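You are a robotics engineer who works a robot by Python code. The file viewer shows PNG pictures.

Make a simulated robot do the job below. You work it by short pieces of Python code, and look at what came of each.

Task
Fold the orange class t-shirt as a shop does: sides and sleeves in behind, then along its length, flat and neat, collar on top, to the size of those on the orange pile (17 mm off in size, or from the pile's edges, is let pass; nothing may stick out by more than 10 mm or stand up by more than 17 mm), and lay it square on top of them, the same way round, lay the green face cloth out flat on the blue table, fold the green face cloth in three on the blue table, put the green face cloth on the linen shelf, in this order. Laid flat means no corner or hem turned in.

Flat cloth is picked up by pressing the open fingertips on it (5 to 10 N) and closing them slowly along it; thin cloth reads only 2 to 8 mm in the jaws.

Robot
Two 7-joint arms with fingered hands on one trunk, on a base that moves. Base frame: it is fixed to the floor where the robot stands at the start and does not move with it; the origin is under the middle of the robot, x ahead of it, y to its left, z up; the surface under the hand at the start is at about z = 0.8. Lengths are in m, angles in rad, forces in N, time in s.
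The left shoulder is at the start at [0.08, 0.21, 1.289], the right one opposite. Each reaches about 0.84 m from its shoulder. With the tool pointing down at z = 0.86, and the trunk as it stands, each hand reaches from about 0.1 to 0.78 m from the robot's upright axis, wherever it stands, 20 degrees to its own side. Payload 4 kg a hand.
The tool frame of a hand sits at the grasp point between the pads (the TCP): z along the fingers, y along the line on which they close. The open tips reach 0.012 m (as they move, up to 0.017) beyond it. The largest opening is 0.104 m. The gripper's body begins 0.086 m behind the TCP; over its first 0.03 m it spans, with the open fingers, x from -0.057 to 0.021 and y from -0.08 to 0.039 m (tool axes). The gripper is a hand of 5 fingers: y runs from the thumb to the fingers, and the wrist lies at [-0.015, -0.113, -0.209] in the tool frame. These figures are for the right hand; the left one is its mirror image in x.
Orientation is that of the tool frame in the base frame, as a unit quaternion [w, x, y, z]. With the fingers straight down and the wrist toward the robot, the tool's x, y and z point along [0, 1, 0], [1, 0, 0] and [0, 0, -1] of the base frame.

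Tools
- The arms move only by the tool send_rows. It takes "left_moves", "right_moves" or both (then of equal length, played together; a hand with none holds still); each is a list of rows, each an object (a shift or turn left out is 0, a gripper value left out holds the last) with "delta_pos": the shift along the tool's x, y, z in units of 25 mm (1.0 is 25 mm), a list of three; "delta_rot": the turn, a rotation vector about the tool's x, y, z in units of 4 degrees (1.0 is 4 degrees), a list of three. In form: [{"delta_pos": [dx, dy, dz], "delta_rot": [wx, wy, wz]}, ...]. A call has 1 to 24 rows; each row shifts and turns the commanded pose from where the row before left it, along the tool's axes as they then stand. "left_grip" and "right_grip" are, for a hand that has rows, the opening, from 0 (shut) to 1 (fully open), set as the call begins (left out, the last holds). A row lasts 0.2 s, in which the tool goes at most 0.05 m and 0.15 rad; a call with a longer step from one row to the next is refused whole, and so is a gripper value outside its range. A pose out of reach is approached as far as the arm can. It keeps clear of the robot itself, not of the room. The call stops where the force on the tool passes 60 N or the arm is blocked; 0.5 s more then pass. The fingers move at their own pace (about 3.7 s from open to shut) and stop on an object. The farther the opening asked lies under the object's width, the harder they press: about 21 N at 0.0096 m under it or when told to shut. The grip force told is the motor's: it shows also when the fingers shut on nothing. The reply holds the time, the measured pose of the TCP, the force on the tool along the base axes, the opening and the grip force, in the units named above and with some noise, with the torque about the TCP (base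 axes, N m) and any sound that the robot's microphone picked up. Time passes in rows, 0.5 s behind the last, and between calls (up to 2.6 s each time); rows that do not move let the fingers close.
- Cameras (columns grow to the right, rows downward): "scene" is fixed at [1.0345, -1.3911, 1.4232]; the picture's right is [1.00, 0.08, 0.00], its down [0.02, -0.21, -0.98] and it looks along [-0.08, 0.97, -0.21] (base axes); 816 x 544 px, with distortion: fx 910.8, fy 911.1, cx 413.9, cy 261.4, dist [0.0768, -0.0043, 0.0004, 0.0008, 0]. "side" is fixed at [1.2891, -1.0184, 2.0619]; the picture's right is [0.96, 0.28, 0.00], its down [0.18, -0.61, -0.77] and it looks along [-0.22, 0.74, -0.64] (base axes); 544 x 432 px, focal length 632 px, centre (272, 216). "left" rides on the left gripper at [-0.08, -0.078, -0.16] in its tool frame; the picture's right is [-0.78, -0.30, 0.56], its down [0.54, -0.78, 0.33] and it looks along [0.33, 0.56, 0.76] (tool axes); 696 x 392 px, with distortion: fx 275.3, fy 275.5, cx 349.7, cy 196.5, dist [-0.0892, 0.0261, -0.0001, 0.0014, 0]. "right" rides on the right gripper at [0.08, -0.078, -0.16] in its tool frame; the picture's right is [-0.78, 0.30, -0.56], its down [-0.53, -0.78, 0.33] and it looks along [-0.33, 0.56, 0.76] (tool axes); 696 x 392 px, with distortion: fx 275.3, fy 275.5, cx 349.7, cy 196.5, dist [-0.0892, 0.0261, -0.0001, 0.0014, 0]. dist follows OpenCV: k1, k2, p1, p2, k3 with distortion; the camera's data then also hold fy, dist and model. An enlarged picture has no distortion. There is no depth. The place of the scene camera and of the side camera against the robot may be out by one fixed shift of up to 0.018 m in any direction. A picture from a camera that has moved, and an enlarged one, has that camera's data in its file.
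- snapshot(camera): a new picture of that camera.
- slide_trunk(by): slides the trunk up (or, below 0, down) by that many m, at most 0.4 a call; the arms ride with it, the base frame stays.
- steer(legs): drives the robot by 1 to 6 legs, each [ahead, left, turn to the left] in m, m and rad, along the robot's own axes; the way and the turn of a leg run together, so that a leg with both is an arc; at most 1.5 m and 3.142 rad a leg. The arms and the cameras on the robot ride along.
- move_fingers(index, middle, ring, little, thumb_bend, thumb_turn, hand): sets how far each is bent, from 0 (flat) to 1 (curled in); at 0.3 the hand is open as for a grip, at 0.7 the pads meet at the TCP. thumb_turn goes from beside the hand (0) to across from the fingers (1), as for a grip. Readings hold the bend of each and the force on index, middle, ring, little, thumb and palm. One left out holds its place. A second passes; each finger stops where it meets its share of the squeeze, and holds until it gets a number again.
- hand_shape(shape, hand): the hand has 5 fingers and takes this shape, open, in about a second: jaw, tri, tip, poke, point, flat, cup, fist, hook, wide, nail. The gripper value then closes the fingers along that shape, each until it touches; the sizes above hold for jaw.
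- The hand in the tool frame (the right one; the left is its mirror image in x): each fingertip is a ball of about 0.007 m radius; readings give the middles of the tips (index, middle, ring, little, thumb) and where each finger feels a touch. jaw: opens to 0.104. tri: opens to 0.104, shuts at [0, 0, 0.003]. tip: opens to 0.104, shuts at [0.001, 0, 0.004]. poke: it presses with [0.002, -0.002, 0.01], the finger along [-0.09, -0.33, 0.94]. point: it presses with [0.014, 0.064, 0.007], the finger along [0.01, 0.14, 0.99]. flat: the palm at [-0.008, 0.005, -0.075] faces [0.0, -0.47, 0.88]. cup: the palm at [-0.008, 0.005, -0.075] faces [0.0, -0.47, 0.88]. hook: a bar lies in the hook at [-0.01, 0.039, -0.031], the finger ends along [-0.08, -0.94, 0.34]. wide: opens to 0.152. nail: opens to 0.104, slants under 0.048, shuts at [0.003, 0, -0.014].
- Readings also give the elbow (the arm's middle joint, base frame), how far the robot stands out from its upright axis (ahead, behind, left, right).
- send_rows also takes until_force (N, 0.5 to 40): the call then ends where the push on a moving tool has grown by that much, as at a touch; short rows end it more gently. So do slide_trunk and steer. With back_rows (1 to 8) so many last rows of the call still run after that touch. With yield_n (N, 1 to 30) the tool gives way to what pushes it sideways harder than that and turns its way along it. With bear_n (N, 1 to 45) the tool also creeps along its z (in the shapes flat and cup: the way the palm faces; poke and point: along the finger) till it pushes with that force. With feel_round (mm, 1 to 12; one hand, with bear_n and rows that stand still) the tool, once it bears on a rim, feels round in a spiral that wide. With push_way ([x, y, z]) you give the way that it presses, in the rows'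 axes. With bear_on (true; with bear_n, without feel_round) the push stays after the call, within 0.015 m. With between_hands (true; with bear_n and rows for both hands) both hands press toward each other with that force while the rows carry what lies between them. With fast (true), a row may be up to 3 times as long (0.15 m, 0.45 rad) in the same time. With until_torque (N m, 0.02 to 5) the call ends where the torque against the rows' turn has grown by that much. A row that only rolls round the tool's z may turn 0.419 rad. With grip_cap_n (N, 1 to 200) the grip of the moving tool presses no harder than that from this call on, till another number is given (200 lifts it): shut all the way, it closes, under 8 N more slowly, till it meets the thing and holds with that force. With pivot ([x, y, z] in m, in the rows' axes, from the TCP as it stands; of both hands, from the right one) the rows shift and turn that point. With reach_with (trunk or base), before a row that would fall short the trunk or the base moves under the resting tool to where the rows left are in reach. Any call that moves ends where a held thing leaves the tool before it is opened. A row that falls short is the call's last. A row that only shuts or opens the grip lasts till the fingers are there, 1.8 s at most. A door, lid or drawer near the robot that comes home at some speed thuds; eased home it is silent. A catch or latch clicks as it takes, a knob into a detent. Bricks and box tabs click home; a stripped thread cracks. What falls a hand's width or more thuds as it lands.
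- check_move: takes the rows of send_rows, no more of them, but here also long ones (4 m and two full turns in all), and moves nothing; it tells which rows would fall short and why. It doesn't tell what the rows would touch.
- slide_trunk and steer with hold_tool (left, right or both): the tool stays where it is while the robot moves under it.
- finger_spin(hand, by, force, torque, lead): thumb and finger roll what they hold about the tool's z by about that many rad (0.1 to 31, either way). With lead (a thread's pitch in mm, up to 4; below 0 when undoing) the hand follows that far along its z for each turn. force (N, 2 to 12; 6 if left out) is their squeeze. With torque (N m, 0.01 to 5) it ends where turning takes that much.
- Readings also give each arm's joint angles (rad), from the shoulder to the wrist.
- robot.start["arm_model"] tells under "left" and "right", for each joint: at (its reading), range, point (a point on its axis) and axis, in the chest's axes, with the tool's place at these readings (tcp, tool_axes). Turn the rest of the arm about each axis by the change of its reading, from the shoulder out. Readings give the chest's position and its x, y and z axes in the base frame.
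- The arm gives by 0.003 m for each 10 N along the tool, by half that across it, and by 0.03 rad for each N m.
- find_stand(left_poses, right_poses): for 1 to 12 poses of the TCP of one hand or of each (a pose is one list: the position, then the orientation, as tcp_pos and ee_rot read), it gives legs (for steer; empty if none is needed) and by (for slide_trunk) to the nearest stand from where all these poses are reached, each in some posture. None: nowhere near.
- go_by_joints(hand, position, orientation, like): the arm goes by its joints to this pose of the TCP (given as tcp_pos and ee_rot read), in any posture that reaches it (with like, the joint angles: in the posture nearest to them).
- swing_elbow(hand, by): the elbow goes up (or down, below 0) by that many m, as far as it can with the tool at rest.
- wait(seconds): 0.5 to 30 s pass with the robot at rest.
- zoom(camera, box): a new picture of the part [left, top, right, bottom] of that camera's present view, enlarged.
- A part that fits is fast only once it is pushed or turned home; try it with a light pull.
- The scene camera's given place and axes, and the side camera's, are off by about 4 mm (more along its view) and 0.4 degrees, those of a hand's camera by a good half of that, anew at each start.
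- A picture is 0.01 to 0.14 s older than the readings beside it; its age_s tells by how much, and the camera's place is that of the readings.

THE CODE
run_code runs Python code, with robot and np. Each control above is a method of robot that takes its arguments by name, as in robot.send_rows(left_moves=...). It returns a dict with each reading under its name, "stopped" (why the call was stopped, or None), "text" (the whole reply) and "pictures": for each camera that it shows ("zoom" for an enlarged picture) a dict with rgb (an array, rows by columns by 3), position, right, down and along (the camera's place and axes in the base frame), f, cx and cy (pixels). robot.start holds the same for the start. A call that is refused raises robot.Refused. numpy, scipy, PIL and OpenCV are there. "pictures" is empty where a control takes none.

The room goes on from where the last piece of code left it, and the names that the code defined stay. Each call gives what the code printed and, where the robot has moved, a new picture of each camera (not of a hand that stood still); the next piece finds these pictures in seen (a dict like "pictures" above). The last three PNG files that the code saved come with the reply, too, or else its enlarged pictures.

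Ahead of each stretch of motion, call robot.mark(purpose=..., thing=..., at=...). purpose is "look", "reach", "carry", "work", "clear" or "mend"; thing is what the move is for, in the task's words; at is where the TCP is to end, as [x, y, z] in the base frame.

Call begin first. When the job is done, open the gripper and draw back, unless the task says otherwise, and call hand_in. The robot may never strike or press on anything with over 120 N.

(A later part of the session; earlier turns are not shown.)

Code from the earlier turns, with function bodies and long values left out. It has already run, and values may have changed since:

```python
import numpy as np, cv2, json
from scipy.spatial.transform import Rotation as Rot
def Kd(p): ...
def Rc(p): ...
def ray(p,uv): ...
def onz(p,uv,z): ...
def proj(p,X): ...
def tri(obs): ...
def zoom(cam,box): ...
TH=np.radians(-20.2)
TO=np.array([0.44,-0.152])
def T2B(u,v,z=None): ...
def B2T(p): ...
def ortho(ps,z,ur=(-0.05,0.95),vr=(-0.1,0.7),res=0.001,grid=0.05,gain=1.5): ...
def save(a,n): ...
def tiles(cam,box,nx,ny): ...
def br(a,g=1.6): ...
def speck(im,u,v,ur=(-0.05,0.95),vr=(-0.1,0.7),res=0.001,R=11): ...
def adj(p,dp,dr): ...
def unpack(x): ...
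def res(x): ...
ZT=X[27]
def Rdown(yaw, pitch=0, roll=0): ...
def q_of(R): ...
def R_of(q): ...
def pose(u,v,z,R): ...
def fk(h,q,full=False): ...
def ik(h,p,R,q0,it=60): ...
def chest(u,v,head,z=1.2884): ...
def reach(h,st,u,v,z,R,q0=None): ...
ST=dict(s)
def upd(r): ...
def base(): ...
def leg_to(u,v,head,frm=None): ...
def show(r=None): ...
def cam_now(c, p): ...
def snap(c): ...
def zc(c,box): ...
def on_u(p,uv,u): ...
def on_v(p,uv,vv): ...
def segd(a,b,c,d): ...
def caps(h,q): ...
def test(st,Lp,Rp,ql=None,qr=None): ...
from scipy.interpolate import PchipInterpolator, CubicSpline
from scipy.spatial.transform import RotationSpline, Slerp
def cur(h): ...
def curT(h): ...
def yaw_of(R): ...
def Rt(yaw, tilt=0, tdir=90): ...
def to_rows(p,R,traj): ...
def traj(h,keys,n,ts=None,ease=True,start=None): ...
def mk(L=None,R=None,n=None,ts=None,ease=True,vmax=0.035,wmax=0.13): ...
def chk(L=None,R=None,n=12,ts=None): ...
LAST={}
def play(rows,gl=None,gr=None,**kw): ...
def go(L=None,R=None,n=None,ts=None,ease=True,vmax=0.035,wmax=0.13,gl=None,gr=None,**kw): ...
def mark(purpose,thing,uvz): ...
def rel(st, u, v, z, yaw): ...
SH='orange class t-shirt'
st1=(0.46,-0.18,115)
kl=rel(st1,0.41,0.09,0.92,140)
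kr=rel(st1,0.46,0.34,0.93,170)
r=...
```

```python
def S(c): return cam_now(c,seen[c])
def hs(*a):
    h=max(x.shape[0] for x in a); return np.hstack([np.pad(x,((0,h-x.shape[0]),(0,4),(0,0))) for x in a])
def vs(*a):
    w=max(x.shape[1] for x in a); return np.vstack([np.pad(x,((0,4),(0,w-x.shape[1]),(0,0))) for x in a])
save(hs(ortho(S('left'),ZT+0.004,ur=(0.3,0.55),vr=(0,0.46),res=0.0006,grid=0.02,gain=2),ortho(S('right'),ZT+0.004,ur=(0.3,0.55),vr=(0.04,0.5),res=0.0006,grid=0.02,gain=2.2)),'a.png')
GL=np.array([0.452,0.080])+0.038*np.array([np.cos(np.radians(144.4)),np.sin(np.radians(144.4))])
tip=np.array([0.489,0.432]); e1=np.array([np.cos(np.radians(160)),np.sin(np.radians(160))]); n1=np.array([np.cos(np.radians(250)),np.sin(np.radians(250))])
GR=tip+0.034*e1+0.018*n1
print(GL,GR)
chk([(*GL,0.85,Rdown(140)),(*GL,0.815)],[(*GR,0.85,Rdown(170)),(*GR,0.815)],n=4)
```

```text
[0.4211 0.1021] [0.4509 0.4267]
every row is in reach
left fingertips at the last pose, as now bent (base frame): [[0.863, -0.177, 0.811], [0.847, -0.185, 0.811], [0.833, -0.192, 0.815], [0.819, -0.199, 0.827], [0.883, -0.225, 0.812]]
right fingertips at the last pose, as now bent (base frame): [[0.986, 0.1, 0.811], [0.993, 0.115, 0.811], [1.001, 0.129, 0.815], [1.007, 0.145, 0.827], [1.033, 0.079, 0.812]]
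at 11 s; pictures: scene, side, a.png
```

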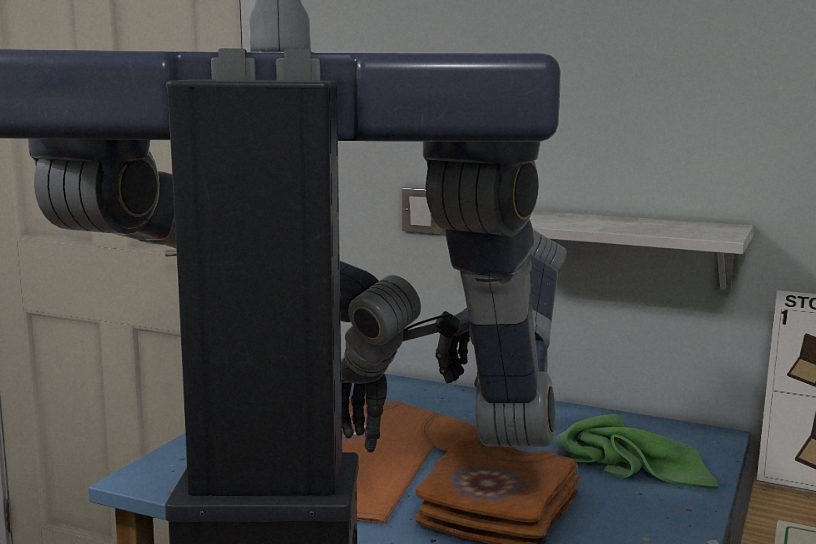

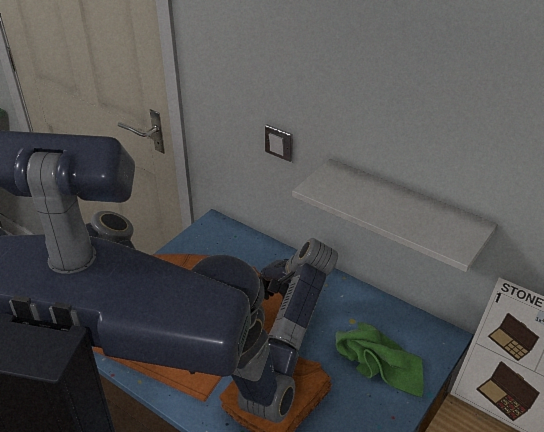

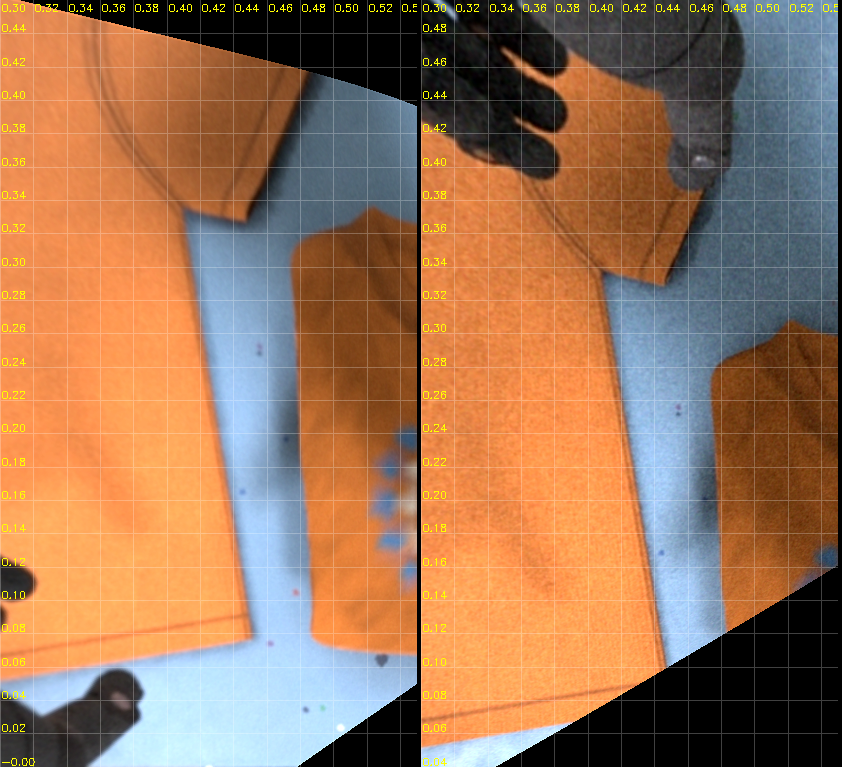

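```python
GL=GL+[-0.001,-0.003]; GR=GR+[-0.001,-0.004]
mark('reach',SH,(*GR,0.812))
r=go([(GL[0]-0.002,GL[1]-0.002,0.86,Rdown(140)),(*GL,0.821)],[(GR[0]+0.001,GR[1]-0.015,0.85,Rdown(170)),(*GR,0.821)],vmax=0.025,ts=[0.6,1]); show(r)
Z={'delta_pos':[0,0,0]}
r=upd(robot.send_rows(left_moves=[Z]*6,right_moves=[Z]*6,bear_n=7)); show(r); print(r['text'])
```

```text
left uvz [0.4197 0.099  0.8208] F [-0.9, 0.2, -0.2] w 0.0378 grip 0.1 ff [0.0, 0.0, 0.0, 0.1, 0.0, 0.0]
right uvz [0.4494 0.4228 0.8214] F [0.4, 1.9, 1.6] w 0.0358 grip 0.0 ff [0.0, 0.1, 0.0, 0.0, 0.1, 0.0]
t 13.2 base [  0.462  -0.176 114.623] chest z 1.2892
left uvz [0.4203 0.099  0.8134] F [-1.0, -0.7, 7.3] w 0.0366 grip 0.1 ff [0.1, 0.1, 0.0, 0.1, 0.1, 0.0]
right uvz [0.4493 0.4227 0.8132] F [-1.1, 1.5, 7.6] w 0.0366 grip 0.1 ff [0.0, 0.0, 0.0, 0.1, 0.0, 0.1]
t 14.9 base [  0.462  -0.176 114.623] chest z 1.2893
time: 14.9
left_tcp_pos: [0.8686, -0.2042, 0.8134]
left_ee_rot: [-0.001, -0.256, 0.967, 0.003]
left_force: [-1.0, -0.7, 7.3]
left_mean force: [-0.82, 0.2, 3.77]
left_wrist_torque: [0.12, -0.06, 0.02]
left_width: 0.0366
left_finger_force: 0.1
left_shape: jaw
left_bend: [0.56, 0.56, 0.55, 0.56, 0.56, 1.0]
left_finger forces: [0.1, 0.1, 0.0, 0.1, 0.1, 0.0]
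left_fingertips: [[-0.0055, 0.0249, 0.0044], [0.0117, 0.0259, 0.0036], [0.0276, 0.0259, 0.0001], [0.0427, 0.0284, -0.0127], [-0.0007, -0.0271, 0.0037]]
left_joint angles: [-0.44, 0.995, -1.977, 1.436, 0.654, -1.716, 2.609]
left_elbow: [0.671, -0.171, 1.133]
right_tcp_pos: [1.0076, 0.0896, 0.8132]
right_ee_rot: [0.0, -0.498, 0.867, 0.002]
right_force: [-1.1, 1.5, 7.6]
right_mean force: [-1.0, 2.08, 3.33]
right_wrist_torque: [-0.36, -0.13, 0.15]
right_width: 0.0366
right_finger_force: 0.1
right_shape: jaw
right_bend: [0.56, 0.56, 0.56, 0.55, 0.56, 1.0]
right_finger forces: [0.0, 0.0, 0.0, 0.1, 0.0, 0.1]
right_fingertips: [[0.0062, 0.0248, 0.0046], [-0.0112, 0.0259, 0.0041], [-0.0271, 0.0263, -0.0005], [-0.0432, 0.0293, -0.0114], [-0.0002, -0.0267, 0.0028]]
right_joint angles: [0.459, 0.552, -0.29, 0.967, 0.773, -1.281, -1.299]
right_elbow: [1.074, -0.255, 1.024]
left joints allow a turn about the tool's z of: [6.283, -0.873]
right joints allow a turn about the tool's z of: [3.142, -0.873]
trunk travel left (down, up): [-0.664, 0.176]
robot x, y, heading: [0.8129, -0.4772, 1.648]
stands out: [0.62, 0.27, 0.3, 0.4]
chest position: [0.8139, -0.4784, 1.2893]
chest axes: [[-0.0792, 0.9969, -0.001], [-0.9969, -0.0792, 0.0005], [0.0005, 0.0011, 1.0]]
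at 15 s; pictures: scene, right, left, side
```

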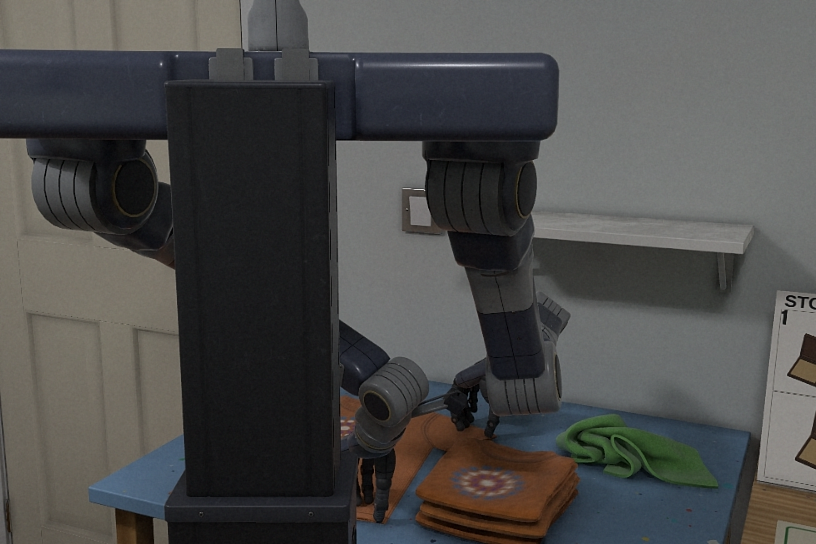

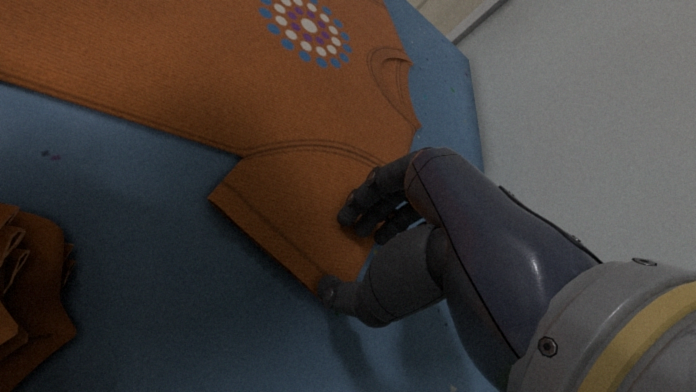

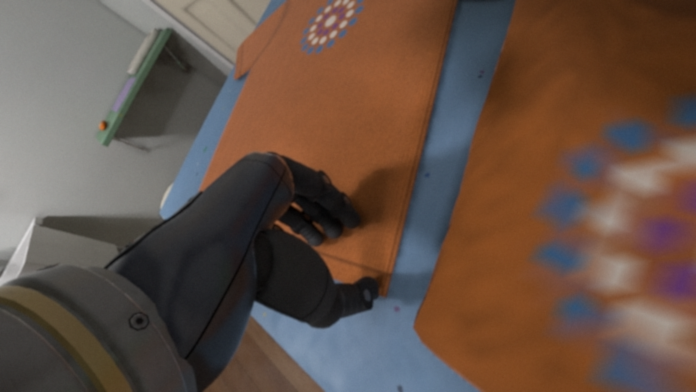

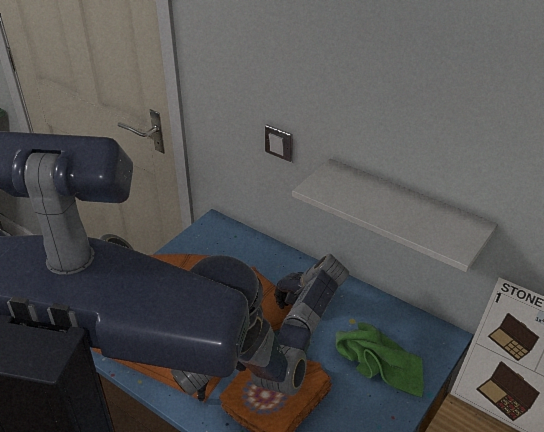

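```python
def pinch(hands,shift=0.012,n=6,bear=7,**kw):
    a={}
    for h in hands:
        sh=shift[h] if isinstance(shift,dict) else shift
        a[h+'_moves']=[{'delta_pos':[0,sh/n/0.025,0]}]*n+[Z]*3; a[h+'_grip']=0.0
    r=upd(robot.send_rows(**a,bear_n=bear,**kw)); show(r); return r
mark('work',SH,(GR[0]-0.012,GR[1]+0.002,0.813))
r=pinch(['left','right']); print(ST['left_fingertips'],ST['right_fingertips'])
def hz(box_r=[240,150,460,340],g=2.2):
    out=[]
    for c in('left','right'):
        b=box_r if c=='right' else [696-box_r[2],box_r[1],696-box_r[0],box_r[3]]
        out.append(br(zoom(c,b)['rgb'],g if c=='right' else g*0.8))
    return hs(*out)
save(hz(),'a.png')
```

```text
left uvz [0.4123 0.1073 0.8135] F [-0.4, -1.9, 6.2] w 0.0 grip 21.4 ff [0.0, 0.0, 0.0, 0.1, 0.0, 0.0]
right uvz [0.4379 0.4252 0.8137] F [-0.3, 0.5, 8.0] w 0.0 grip 21.0 ff [0.0, 0.0, 0.1, 0.1, 0.0, 0.0]
t 17.2 base [  0.462  -0.176 114.623] chest z 1.2893
[[-0.0037, 0.004, 0.0038], [0.0103, 0.0046, 0.0034], [0.0272, 0.0003, 0.0012], [0.0429, 0.0015, -0.0122], [0.0026, -0.01, 0.0041]] [[0.0073, 0.0035, 0.0038], [-0.0093, 0.0026, 0.0041], [-0.028, 0.0002, 0.0003], [-0.044, 0.0023, -0.012], [-0.0012, -0.0109, 0.0035]]
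at 17 s; pictures: scene, right, left, side, a.png
```

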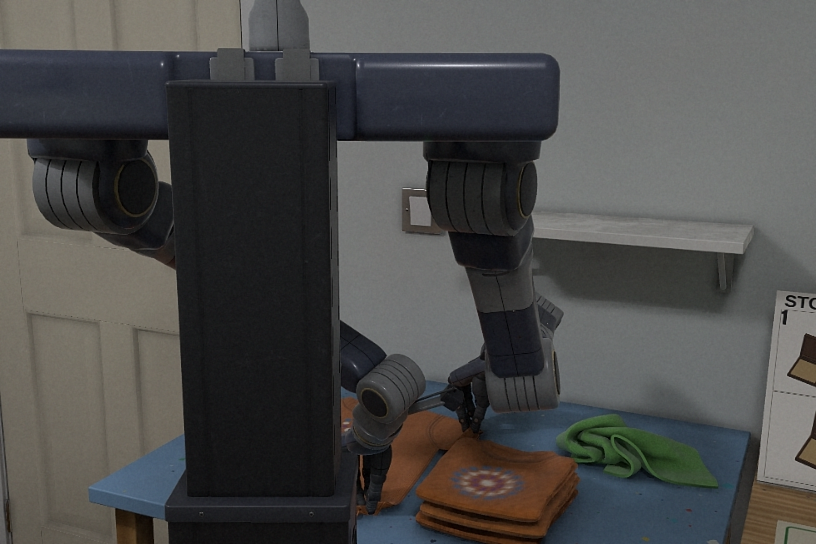

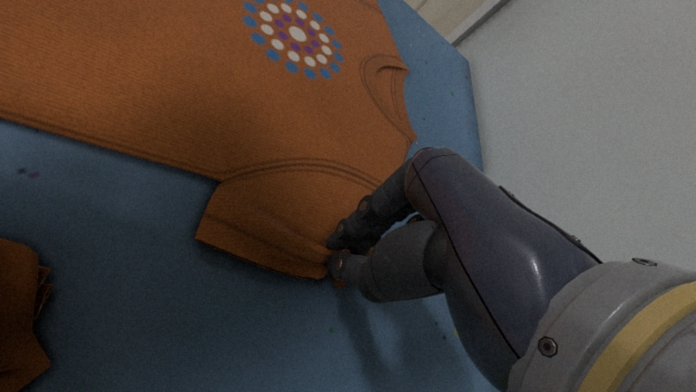

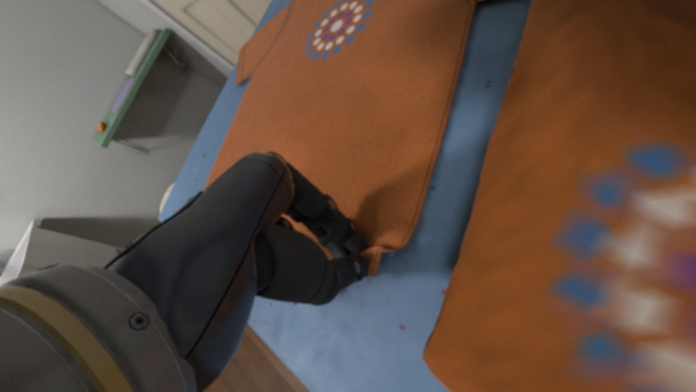

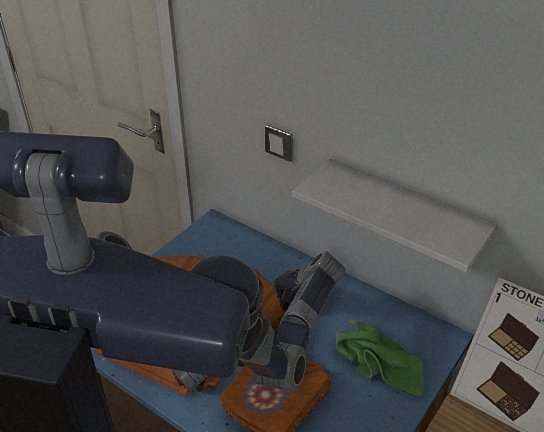

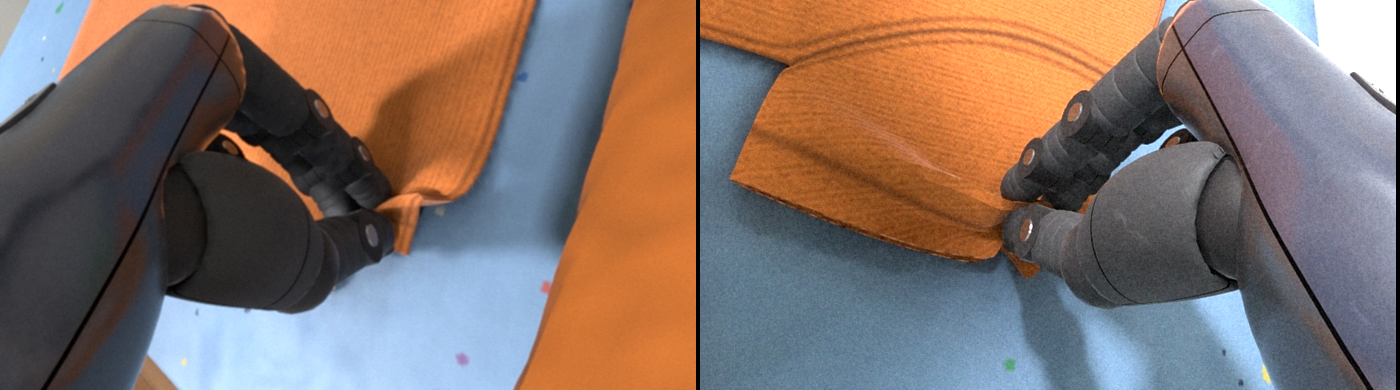

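```python
DY,DX=0.3095,0.0776
def pair(c,phi,th,zL,tilt=0,tdir=90,dyl=0,dyr=0,DY_=None):
    a=np.array([np.cos(np.radians(phi)),np.sin(np.radians(phi))]); l=np.array([a[1],-a[0]])
    d=(DY_ or DY)*a+DX*np.cos(np.radians(th))*l; c=np.array(c)
    return (*(c-d/2),zL,Rt(140+phi-99.4+dyl,tilt,tdir)),(*(c+d/2),zL+DX*np.sin(np.radians(th)),Rt(170+phi-99.4+dyr,tilt,tdir))
k1=pair((0.405,0.25),97,15,0.85)
mark('work',SH,k1[1][:3])
r=go([(0.411,0.106,0.825),k1[0]],[(0.437,0.424,0.826),k1[1]],vmax=0.015,ts=[0.35,1]); show(r)
save(hz([200,100,500,380]),'a.png')
KS=[pair((0.36,0.225),80,70,0.97),pair((0.30,0.2),50,90,1.12,10,115,0,10),pair((0.268,0.2),24.6,90,1.235,20,115,0,25)]
chk([k[0] for k in KS],[k[1] for k in KS],n=18)
```

```text
left uvz [0.385  0.0911 0.8477] F [-0.2, 1.0, -0.6] w 0.0 grip 20.6 ff [0.0, 0.1, 0.0, 0.0, 0.0, 0.0]
right uvz [0.4231 0.4072 0.8667] F [0.5, 3.0, -1.0] w 0.0 grip 20.7 ff [0.1, 0.0, 0.0, 0.0, 0.0, 0.0]
t 19.1 base [  0.462  -0.176 114.623] chest z 1.2897
left hand would fall short: row 10, 11, 12, 13, 14, 15, 16, 17, 18 (row 10: the arm would meet the robot's body; short by 0.017 m and 0.052 rad; another posture of the arm reaches the last pose; with reach_with the robot looks for a place from which the rows are in reach)
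left fingertips at the last pose, as now bent (base frame): [[0.613, -0.067, 1.228], [0.601, -0.056, 1.233], [0.586, -0.048, 1.239], [0.576, -0.041, 1.256], [0.598, -0.072, 1.227]]
right fingertips at the last pose, as now bent (base frame): [[0.906, -0.042, 1.31], [0.921, -0.039, 1.311], [0.94, -0.04, 1.313], [0.955, -0.04, 1.326], [0.915, -0.052, 1.306]]
at 20 s; pictures: scene, right, left, side, a.png
```

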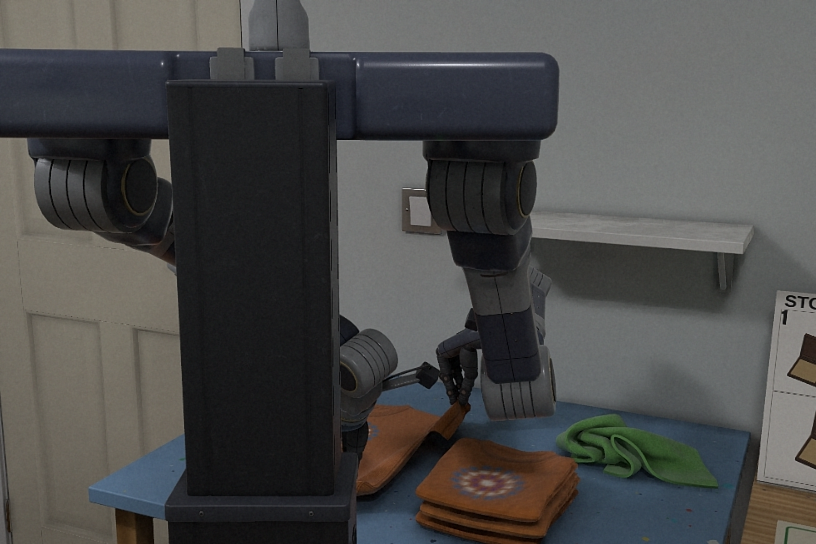

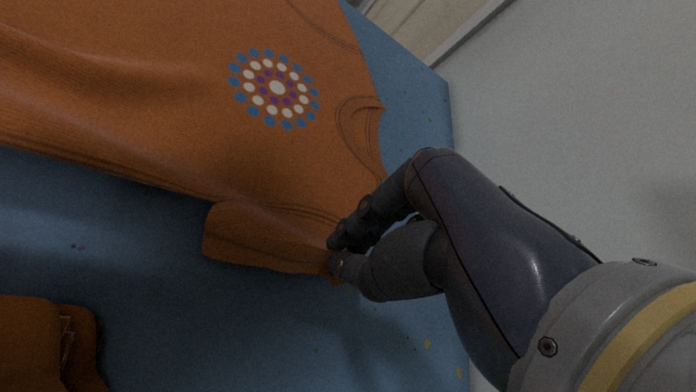

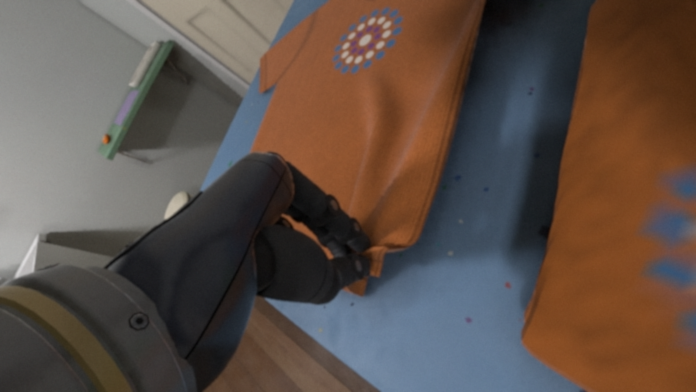

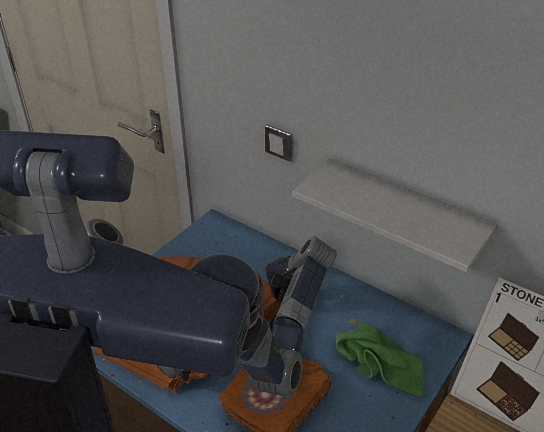

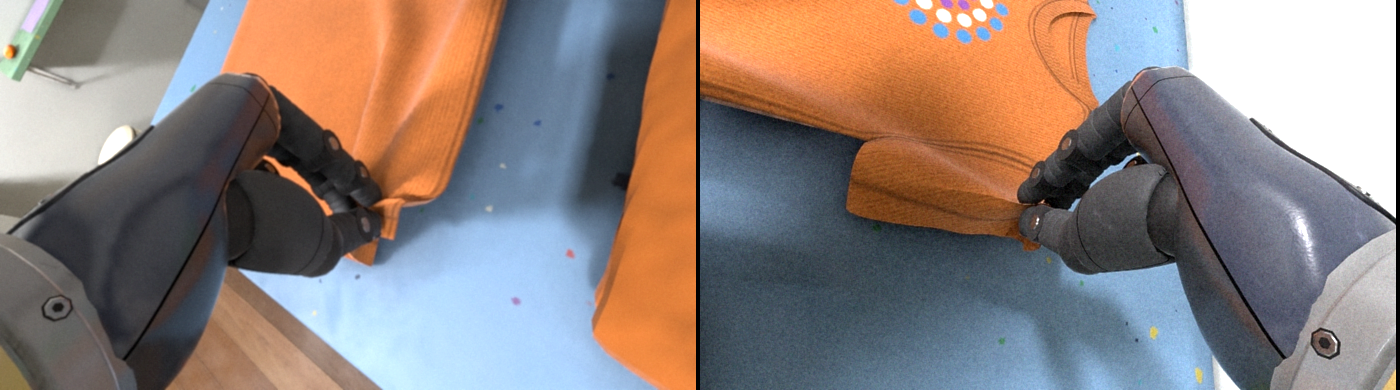

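```python
print(ST['left_joint angles'],B2T(np.array(ST['left_elbow'])))
def c2(KS,n=18,ts=None):
    r=robot.check_move(**mk([k[0] for k in KS],[k[1] for k in KS],n,ts,ease=False)); print([l for l in r['text'].split('\n') if 'fingertips' not in l])
c2([pair((0.35,0.23),75,70,0.94,0,115,-15),pair((0.29,0.21),45,90,1.04,10,115,-20,10),pair((0.268,0.2),24.6,90,1.235,20,115,0,25)])
c2([pair((0.35,0.23),75,70,0.94,0,115,-15),pair((0.29,0.21),45,90,1.0,10,115,-20,10),pair((0.268,0.2),24.6,90,1.065,15,115,0,20)])
c2([pair((0.35,0.24),75,70,0.95,10,115,-10),pair((0.29,0.23),45,90,1.08,20,115,-10,10),pair((0.255,0.23),24.6,90,1.235,25,115,0,25)])
c2([pair((0.35,0.23),75,70,0.95,0,115,0),pair((0.29,0.21),45,90,1.01,10,115,0,10),pair((0.268,0.2),24.6,90,1.065,15,115,0,20)])
```

```text
[-0.281, 1.061, -2.039, 1.662, 0.644, -1.773, 2.602] [0.1811 0.0666 1.151 ]
['every row is in reach']
['every row is in reach']
['every row is in reach']
['every row is in reach']
at 20 s; pictures: scene, side
```

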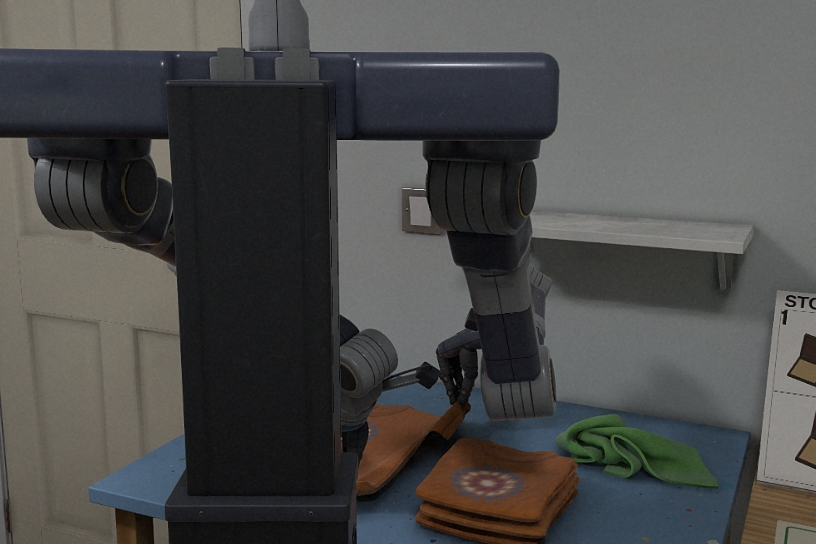

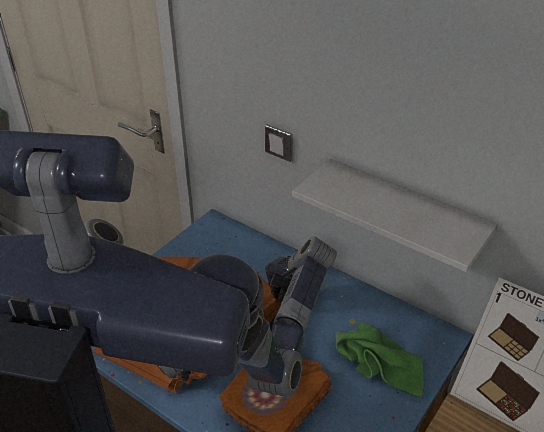

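```python
KS=[pair((0.35,0.24),75,70,0.95,10,115,-10),pair((0.29,0.23),45,90,1.08,20,115,-10,10),pair((0.255,0.23),24.6,90,1.235,25,115,0,25)]
mark('work',SH,KS[-1][1][:3])
r=go([k[0] for k in KS],[k[1] for k in KS],n=24); show(r)
print(ST['left_joint angles'],ST['right_joint angles'],ST['stands out'])
```

```text
left uvz [0.1115 0.1666 1.2331] F [0.1, -0.1, 0.0] w 0.0 grip 20.6 ff [0.0, 0.0, 0.0, 0.1, 0.0, 0.0]
right uvz [0.3932 0.2936 1.3127] F [0.6, 3.1, -0.4] w 0.0 grip 21.2 ff [0.0, 0.0, 0.1, 0.1, 0.1, 0.0]
t 27.2 base [  0.462  -0.176 114.623] chest z 1.289
[0.517, 0.972, -0.272, 2.098, 0.988, -1.927, -0.333] [0.531, 1.506, -0.667, 2.133, 0.801, -2.014, 0.852] [0.5, 0.27, 0.4, 0.44]
at 27 s; pictures: scene, right, left, side
```

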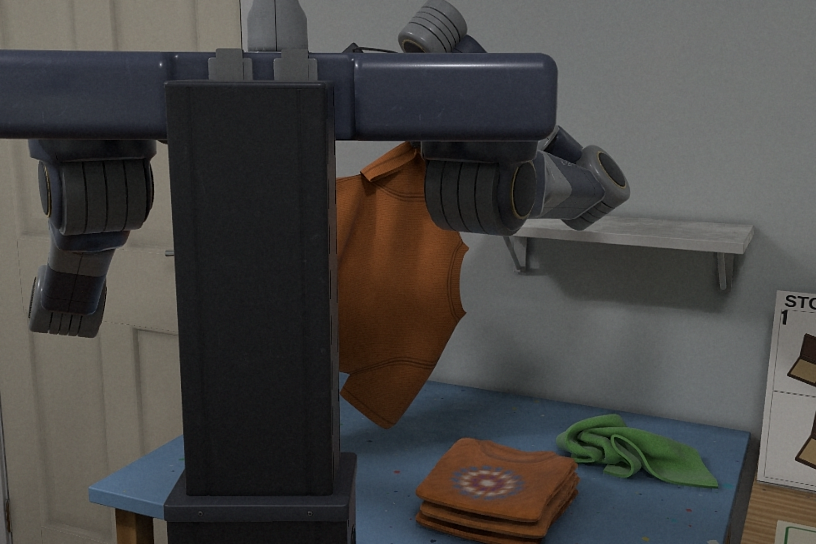

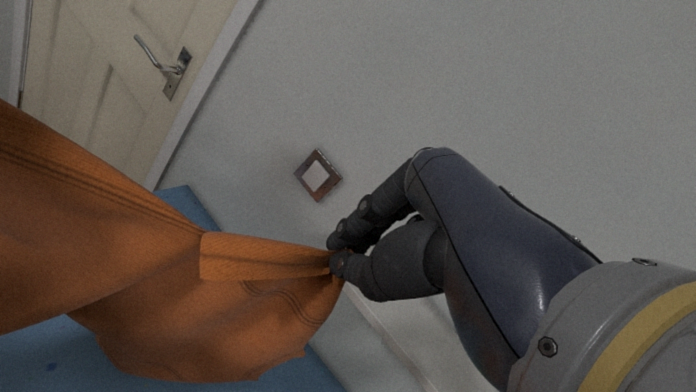

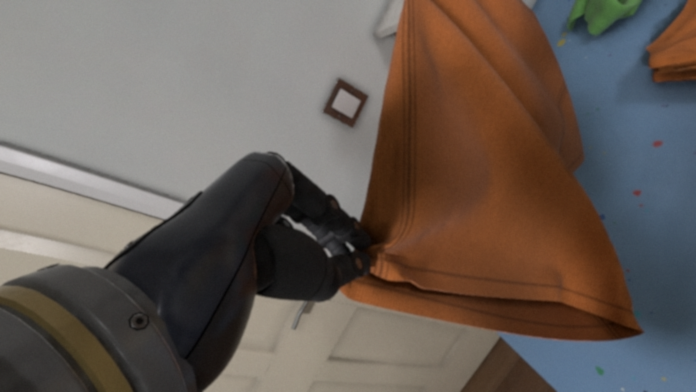

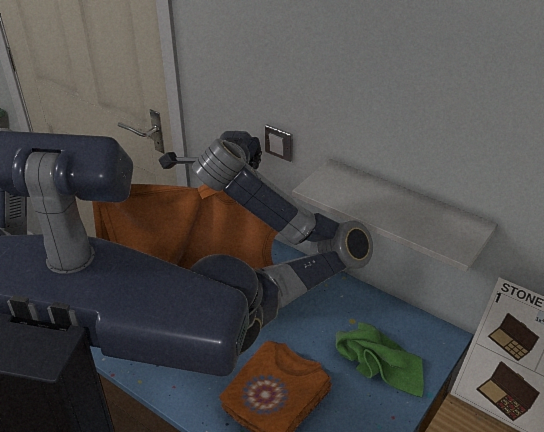

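```python
st2=(0.24,-0.40,90)
mark('carry',SH,(0.375,0.055,1.31))
r=upd(robot.steer(legs=[leg_to(*st2)])); show(r); print(r['text'][-80:])
r=upd(robot.wait(seconds=1.0))
```

```text
left uvz [0.0645 0.0557 1.2331] F [-0.3, 1.7, -1.2] w 0.0 grip 20.9 ff [0.0, 0.0, 0.0, 0.1, 0.0, 0.0]
right uvz [0.3734 0.055  1.3136] F [0.4, 3.3, 0.0] w 0.0 grip 20.4 ff [0.0, 0.0, 0.0, 0.0, 0.1, 0.0]
t 30.1 base [ 0.241 -0.403 90.33 ] chest z 1.289
: [[0.3394, 0.9406, -0.0023], [-0.9406, 0.3394, -0.0004], [0.0004, 0.0023, 1.0]]
at 31 s; pictures: scene, right, left, side
```

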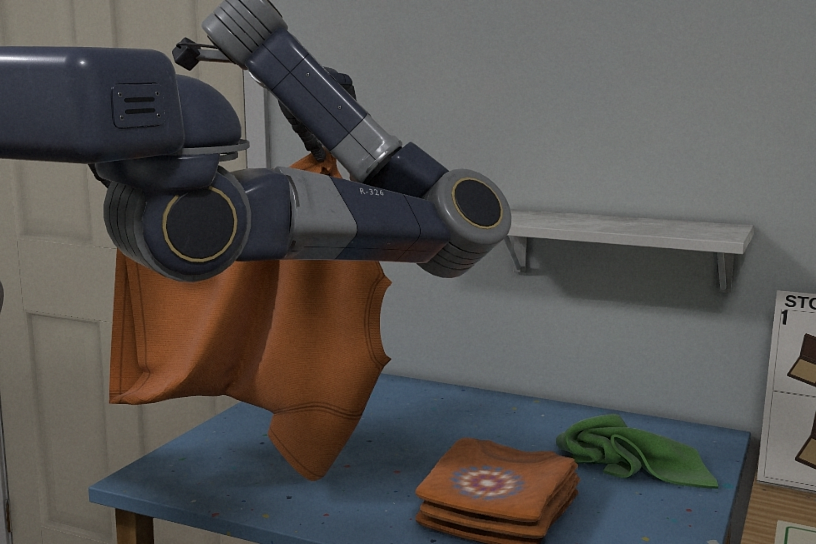

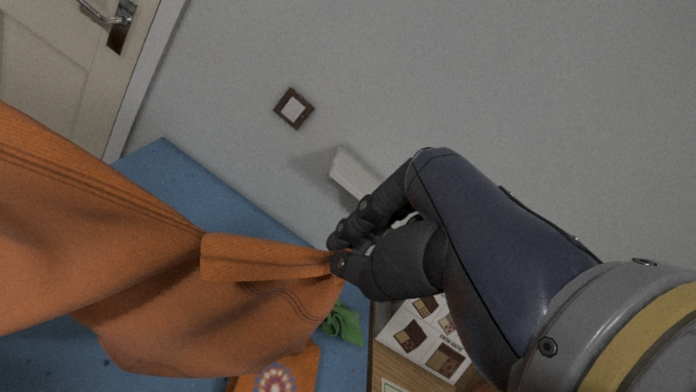

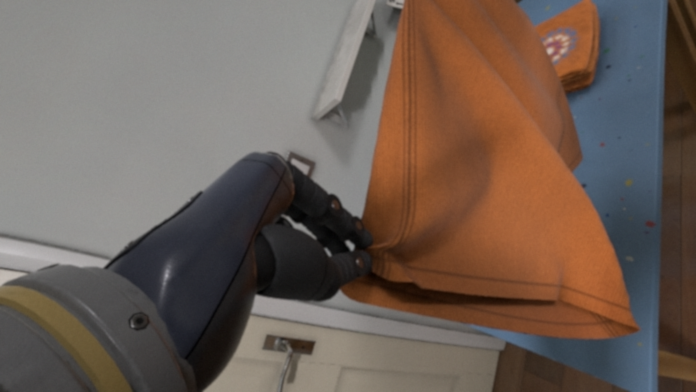

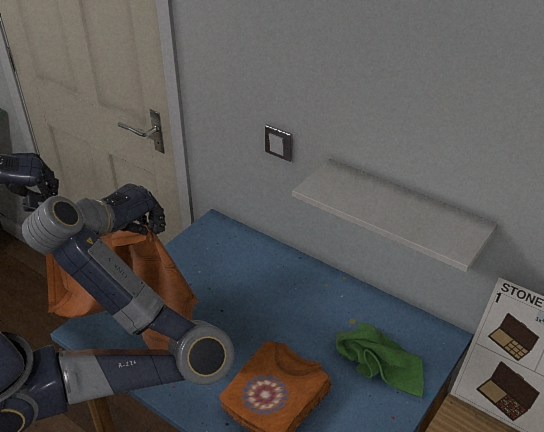

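```python
def tT(*o):
    X,e=tri(o); return B2T(X),e
A={c:S(c) for c in seen}
print('hem corner',tT((A['scene'],(110,402)),(A['side'],(48,312)),(A['left'],(640,329))))
print('collar low',tT((A['scene'],(391,359)),(A['side'],(197,318))), on_v(A['scene'],(391,359),0.055),on_v(A['scene'],(392,281),0.055))
print('sleeve tip',[on_v(A['scene'],(311,480),v) for v in(0.03,0.055,0.08,0.11)])
save(hs(br(zoom('scene',[80,200,440,500])['rgb']),br(zoom('side',[30,200,250,380])['rgb'])),'a.png')
```

```text
hem corner (array([ 0.0688, -0.0249,  0.9516]), [1.1, 0.6, 1.4])
collar low (array([0.4256, 0.1244, 1.0261]), [12.9, 12.9]) [0.4735 0.055  1.048 ] [0.4754 0.055  1.152 ]
sleeve tip [array([0.3641, 0.03  , 0.8689]), array([0.3485, 0.055 , 0.8549]), array([0.3328, 0.08  , 0.8409]), array([0.3141, 0.11  , 0.824 ])]
at 32 s; pictures: a.png
```

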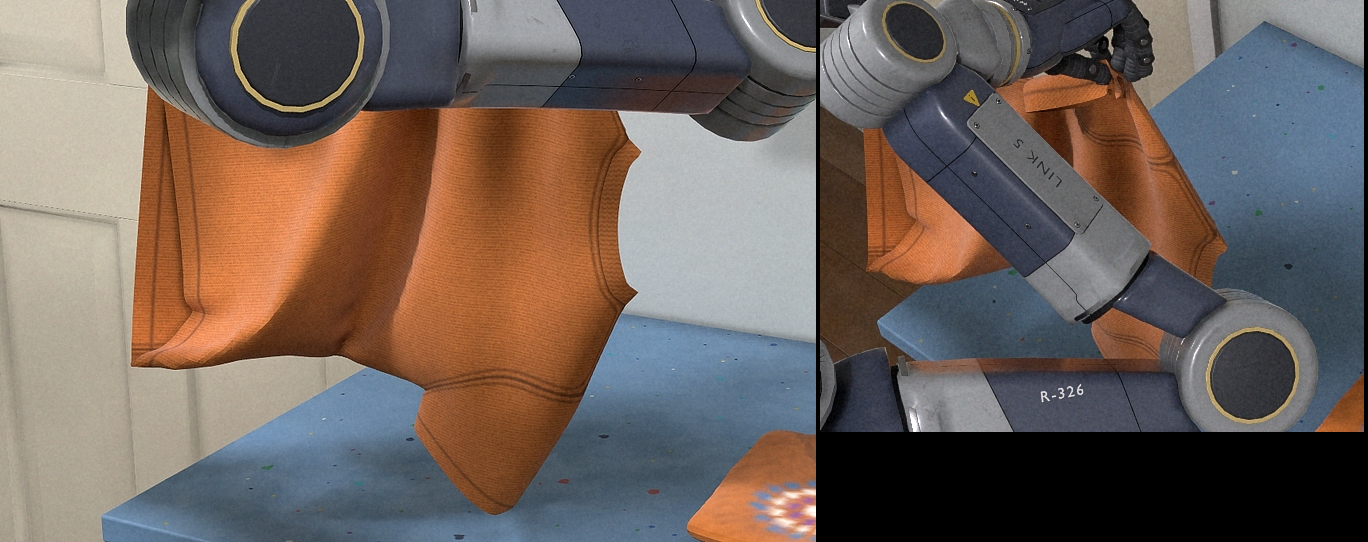

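```python
UC=0.211
def lay(v,zR,tilt,dyr=0,dy=0.305): return pair((UC,v),0,90,zR-DX,tilt,90,0,dyr,dy)
KS=[lay(0.04,1.275,25,25),lay(0.11,1.225,23,20),lay(0.20,1.145,20,12),lay(0.275,1.075,20,8)]
c2(KS,n=16)
mark('work',SH,KS[-1][1][:3])
r=go([k[0] for k in KS],[k[1] for k in KS],n=24,ts=[0.18,0.45,0.75,1]); show(r)
```

```text
['every row is in reach']
left uvz [0.0587 0.2753 0.9981] F [-1.1, -1.1, -1.8] w 0.0 grip 20.9 ff [0.0, 0.1, 0.0, 0.0, 0.0, 0.0]
right uvz [0.3632 0.2751 1.0755] F [-0.2, 1.5, 0.8] w 0.0 grip 20.9 ff [0.1, 0.0, 0.0, 0.1, 0.0, 0.0]
t 37.2 base [ 0.241 -0.402 90.33 ] chest z 1.2889
at 37 s; pictures: scene, right, left, side
```

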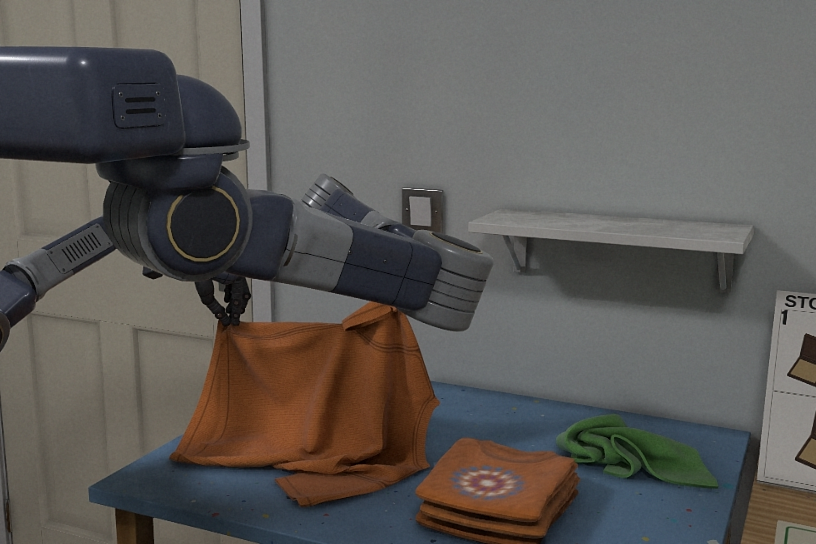

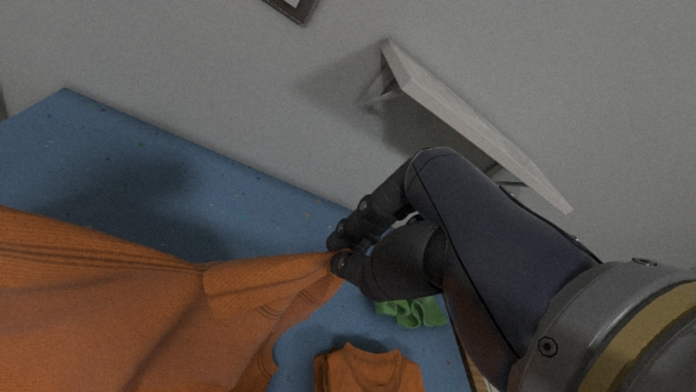

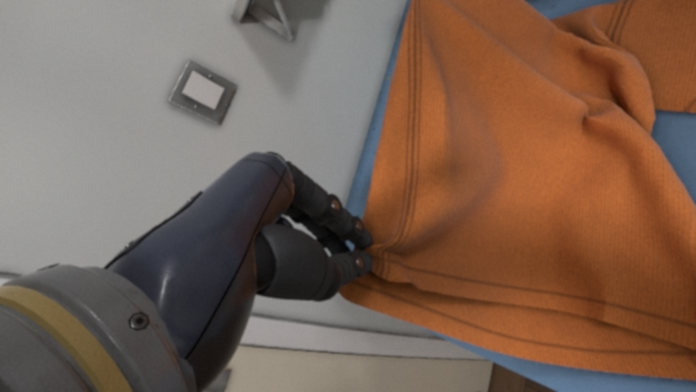

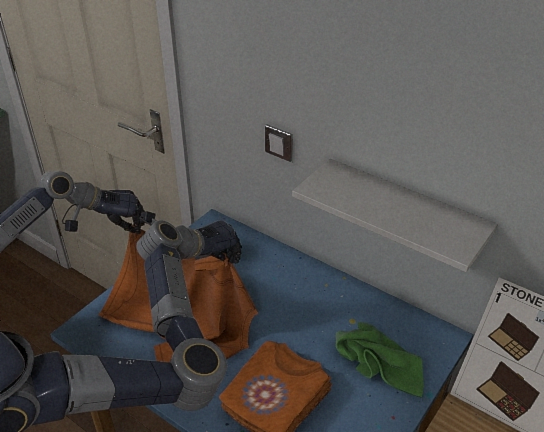

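```python
zz=zc('scene',[150,290,470,520]); save(br(zz['rgb']),'a.png')
save(ortho([S('scene'),zz],ZT+0.004,ur=(-0.05,0.55),vr=(-0.02,0.4),res=0.0007),'b.png')
print(ST['right_elbow'],B2T(np.array(ST['right_elbow'])))
```

```text
[0.976, -0.433, 1.194] [ 0.6001 -0.0786  1.194 ]
at 38 s; pictures: a.png, b.png
```

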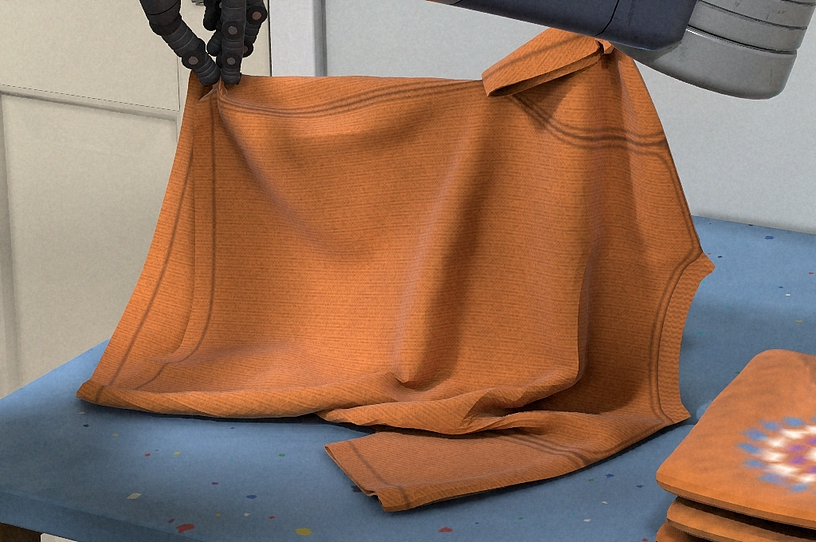

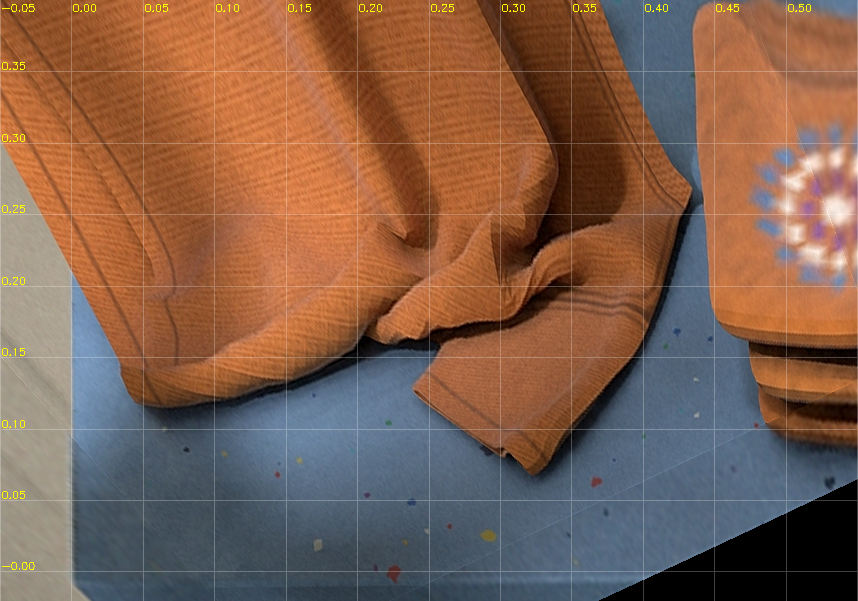

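```python
st3=(0.265,-0.22,90)
mark('work',SH,(0.363,0.275,1.075))
r=upd(robot.steer(legs=[leg_to(*st3)],hold_tool='both')); show(r); print(r['text'][-80:])
def lay2(vR,zR,th,tilt,dyr=0,dy=0.305,uc=None,tl=None):
    dv=-DX*np.cos(np.radians(th)); uc=uc or UC
    return (uc-dy/2,vR-dv,zR-DX*np.sin(np.radians(th)),Rt(40.6,tilt if tl is None else tl)),(uc+dy/2,vR,zR,Rt(70.6+dyr,tilt))
KS=[lay2(0.37,1.04,112,20,8),lay2(0.465,0.975,128,22,8)]
c2(KS,n=8)
```

```text
left uvz [0.0595 0.2733 0.9976] F [-0.1, 2.1, -1.1] w 0.0 grip 20.9 ff [0.0, 0.0, 0.0, 0.0, 0.1, 0.1]
right uvz [0.3639 0.2735 1.0753] F [1.0, 2.1, 0.2] w 0.0 grip 20.8 ff [0.1, 0.0, 0.0, 0.0, 0.0, 0.0]
t 42.4 base [ 0.268 -0.225 89.7  ] chest z 1.2892
: [[0.3453, 0.9385, -0.0025], [-0.9385, 0.3453, -0.0001], [0.0008, 0.0024, 1.0]]
['every row is in reach']
at 43 s; pictures: scene, side
```

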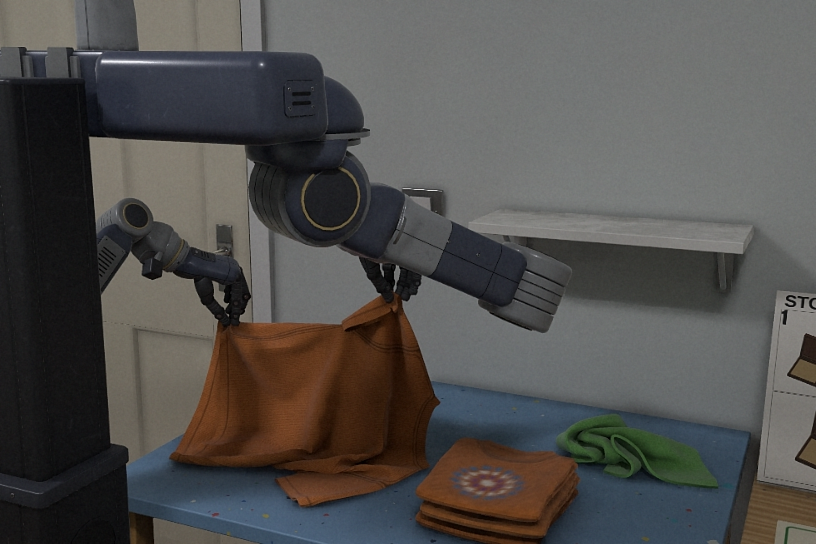

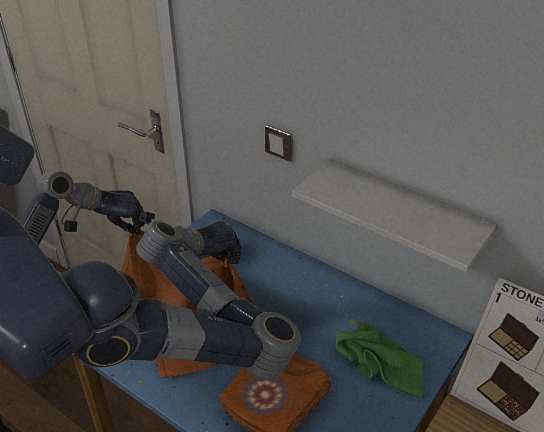

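```python
KS=[lay2(0.37,1.055,108,20,8),lay2(0.445,1.01,122,22,8)]
mark('work',SH,KS[-1][1][:3])
r=go([k[0] for k in KS],[k[1] for k in KS],n=14); show(r)
zz=zc('scene',[150,290,470,520]); save(br(zz['rgb']),'a.png')
save(ortho([snap('scene'),zz],ZT+0.004,ur=(-0.05,0.55),vr=(-0.02,0.5),res=0.0007),'b.png')
```

```text
left uvz [0.0583 0.404  0.9449] F [-0.3, 1.7, -0.8] w 0.0 grip 20.8 ff [0.1, 0.0, 0.0, 0.0, 0.0, 0.0]
right uvz [0.3634 0.4449 1.01  ] F [0.5, 1.6, 0.3] w 0.0 grip 21.0 ff [0.0, 0.0, 0.0, 0.0, 0.1, 0.0]
t 45.9 base [ 0.268 -0.225 89.7  ] chest z 1.2894
at 46 s; pictures: scene, right, left, side, a.png, b.png
```

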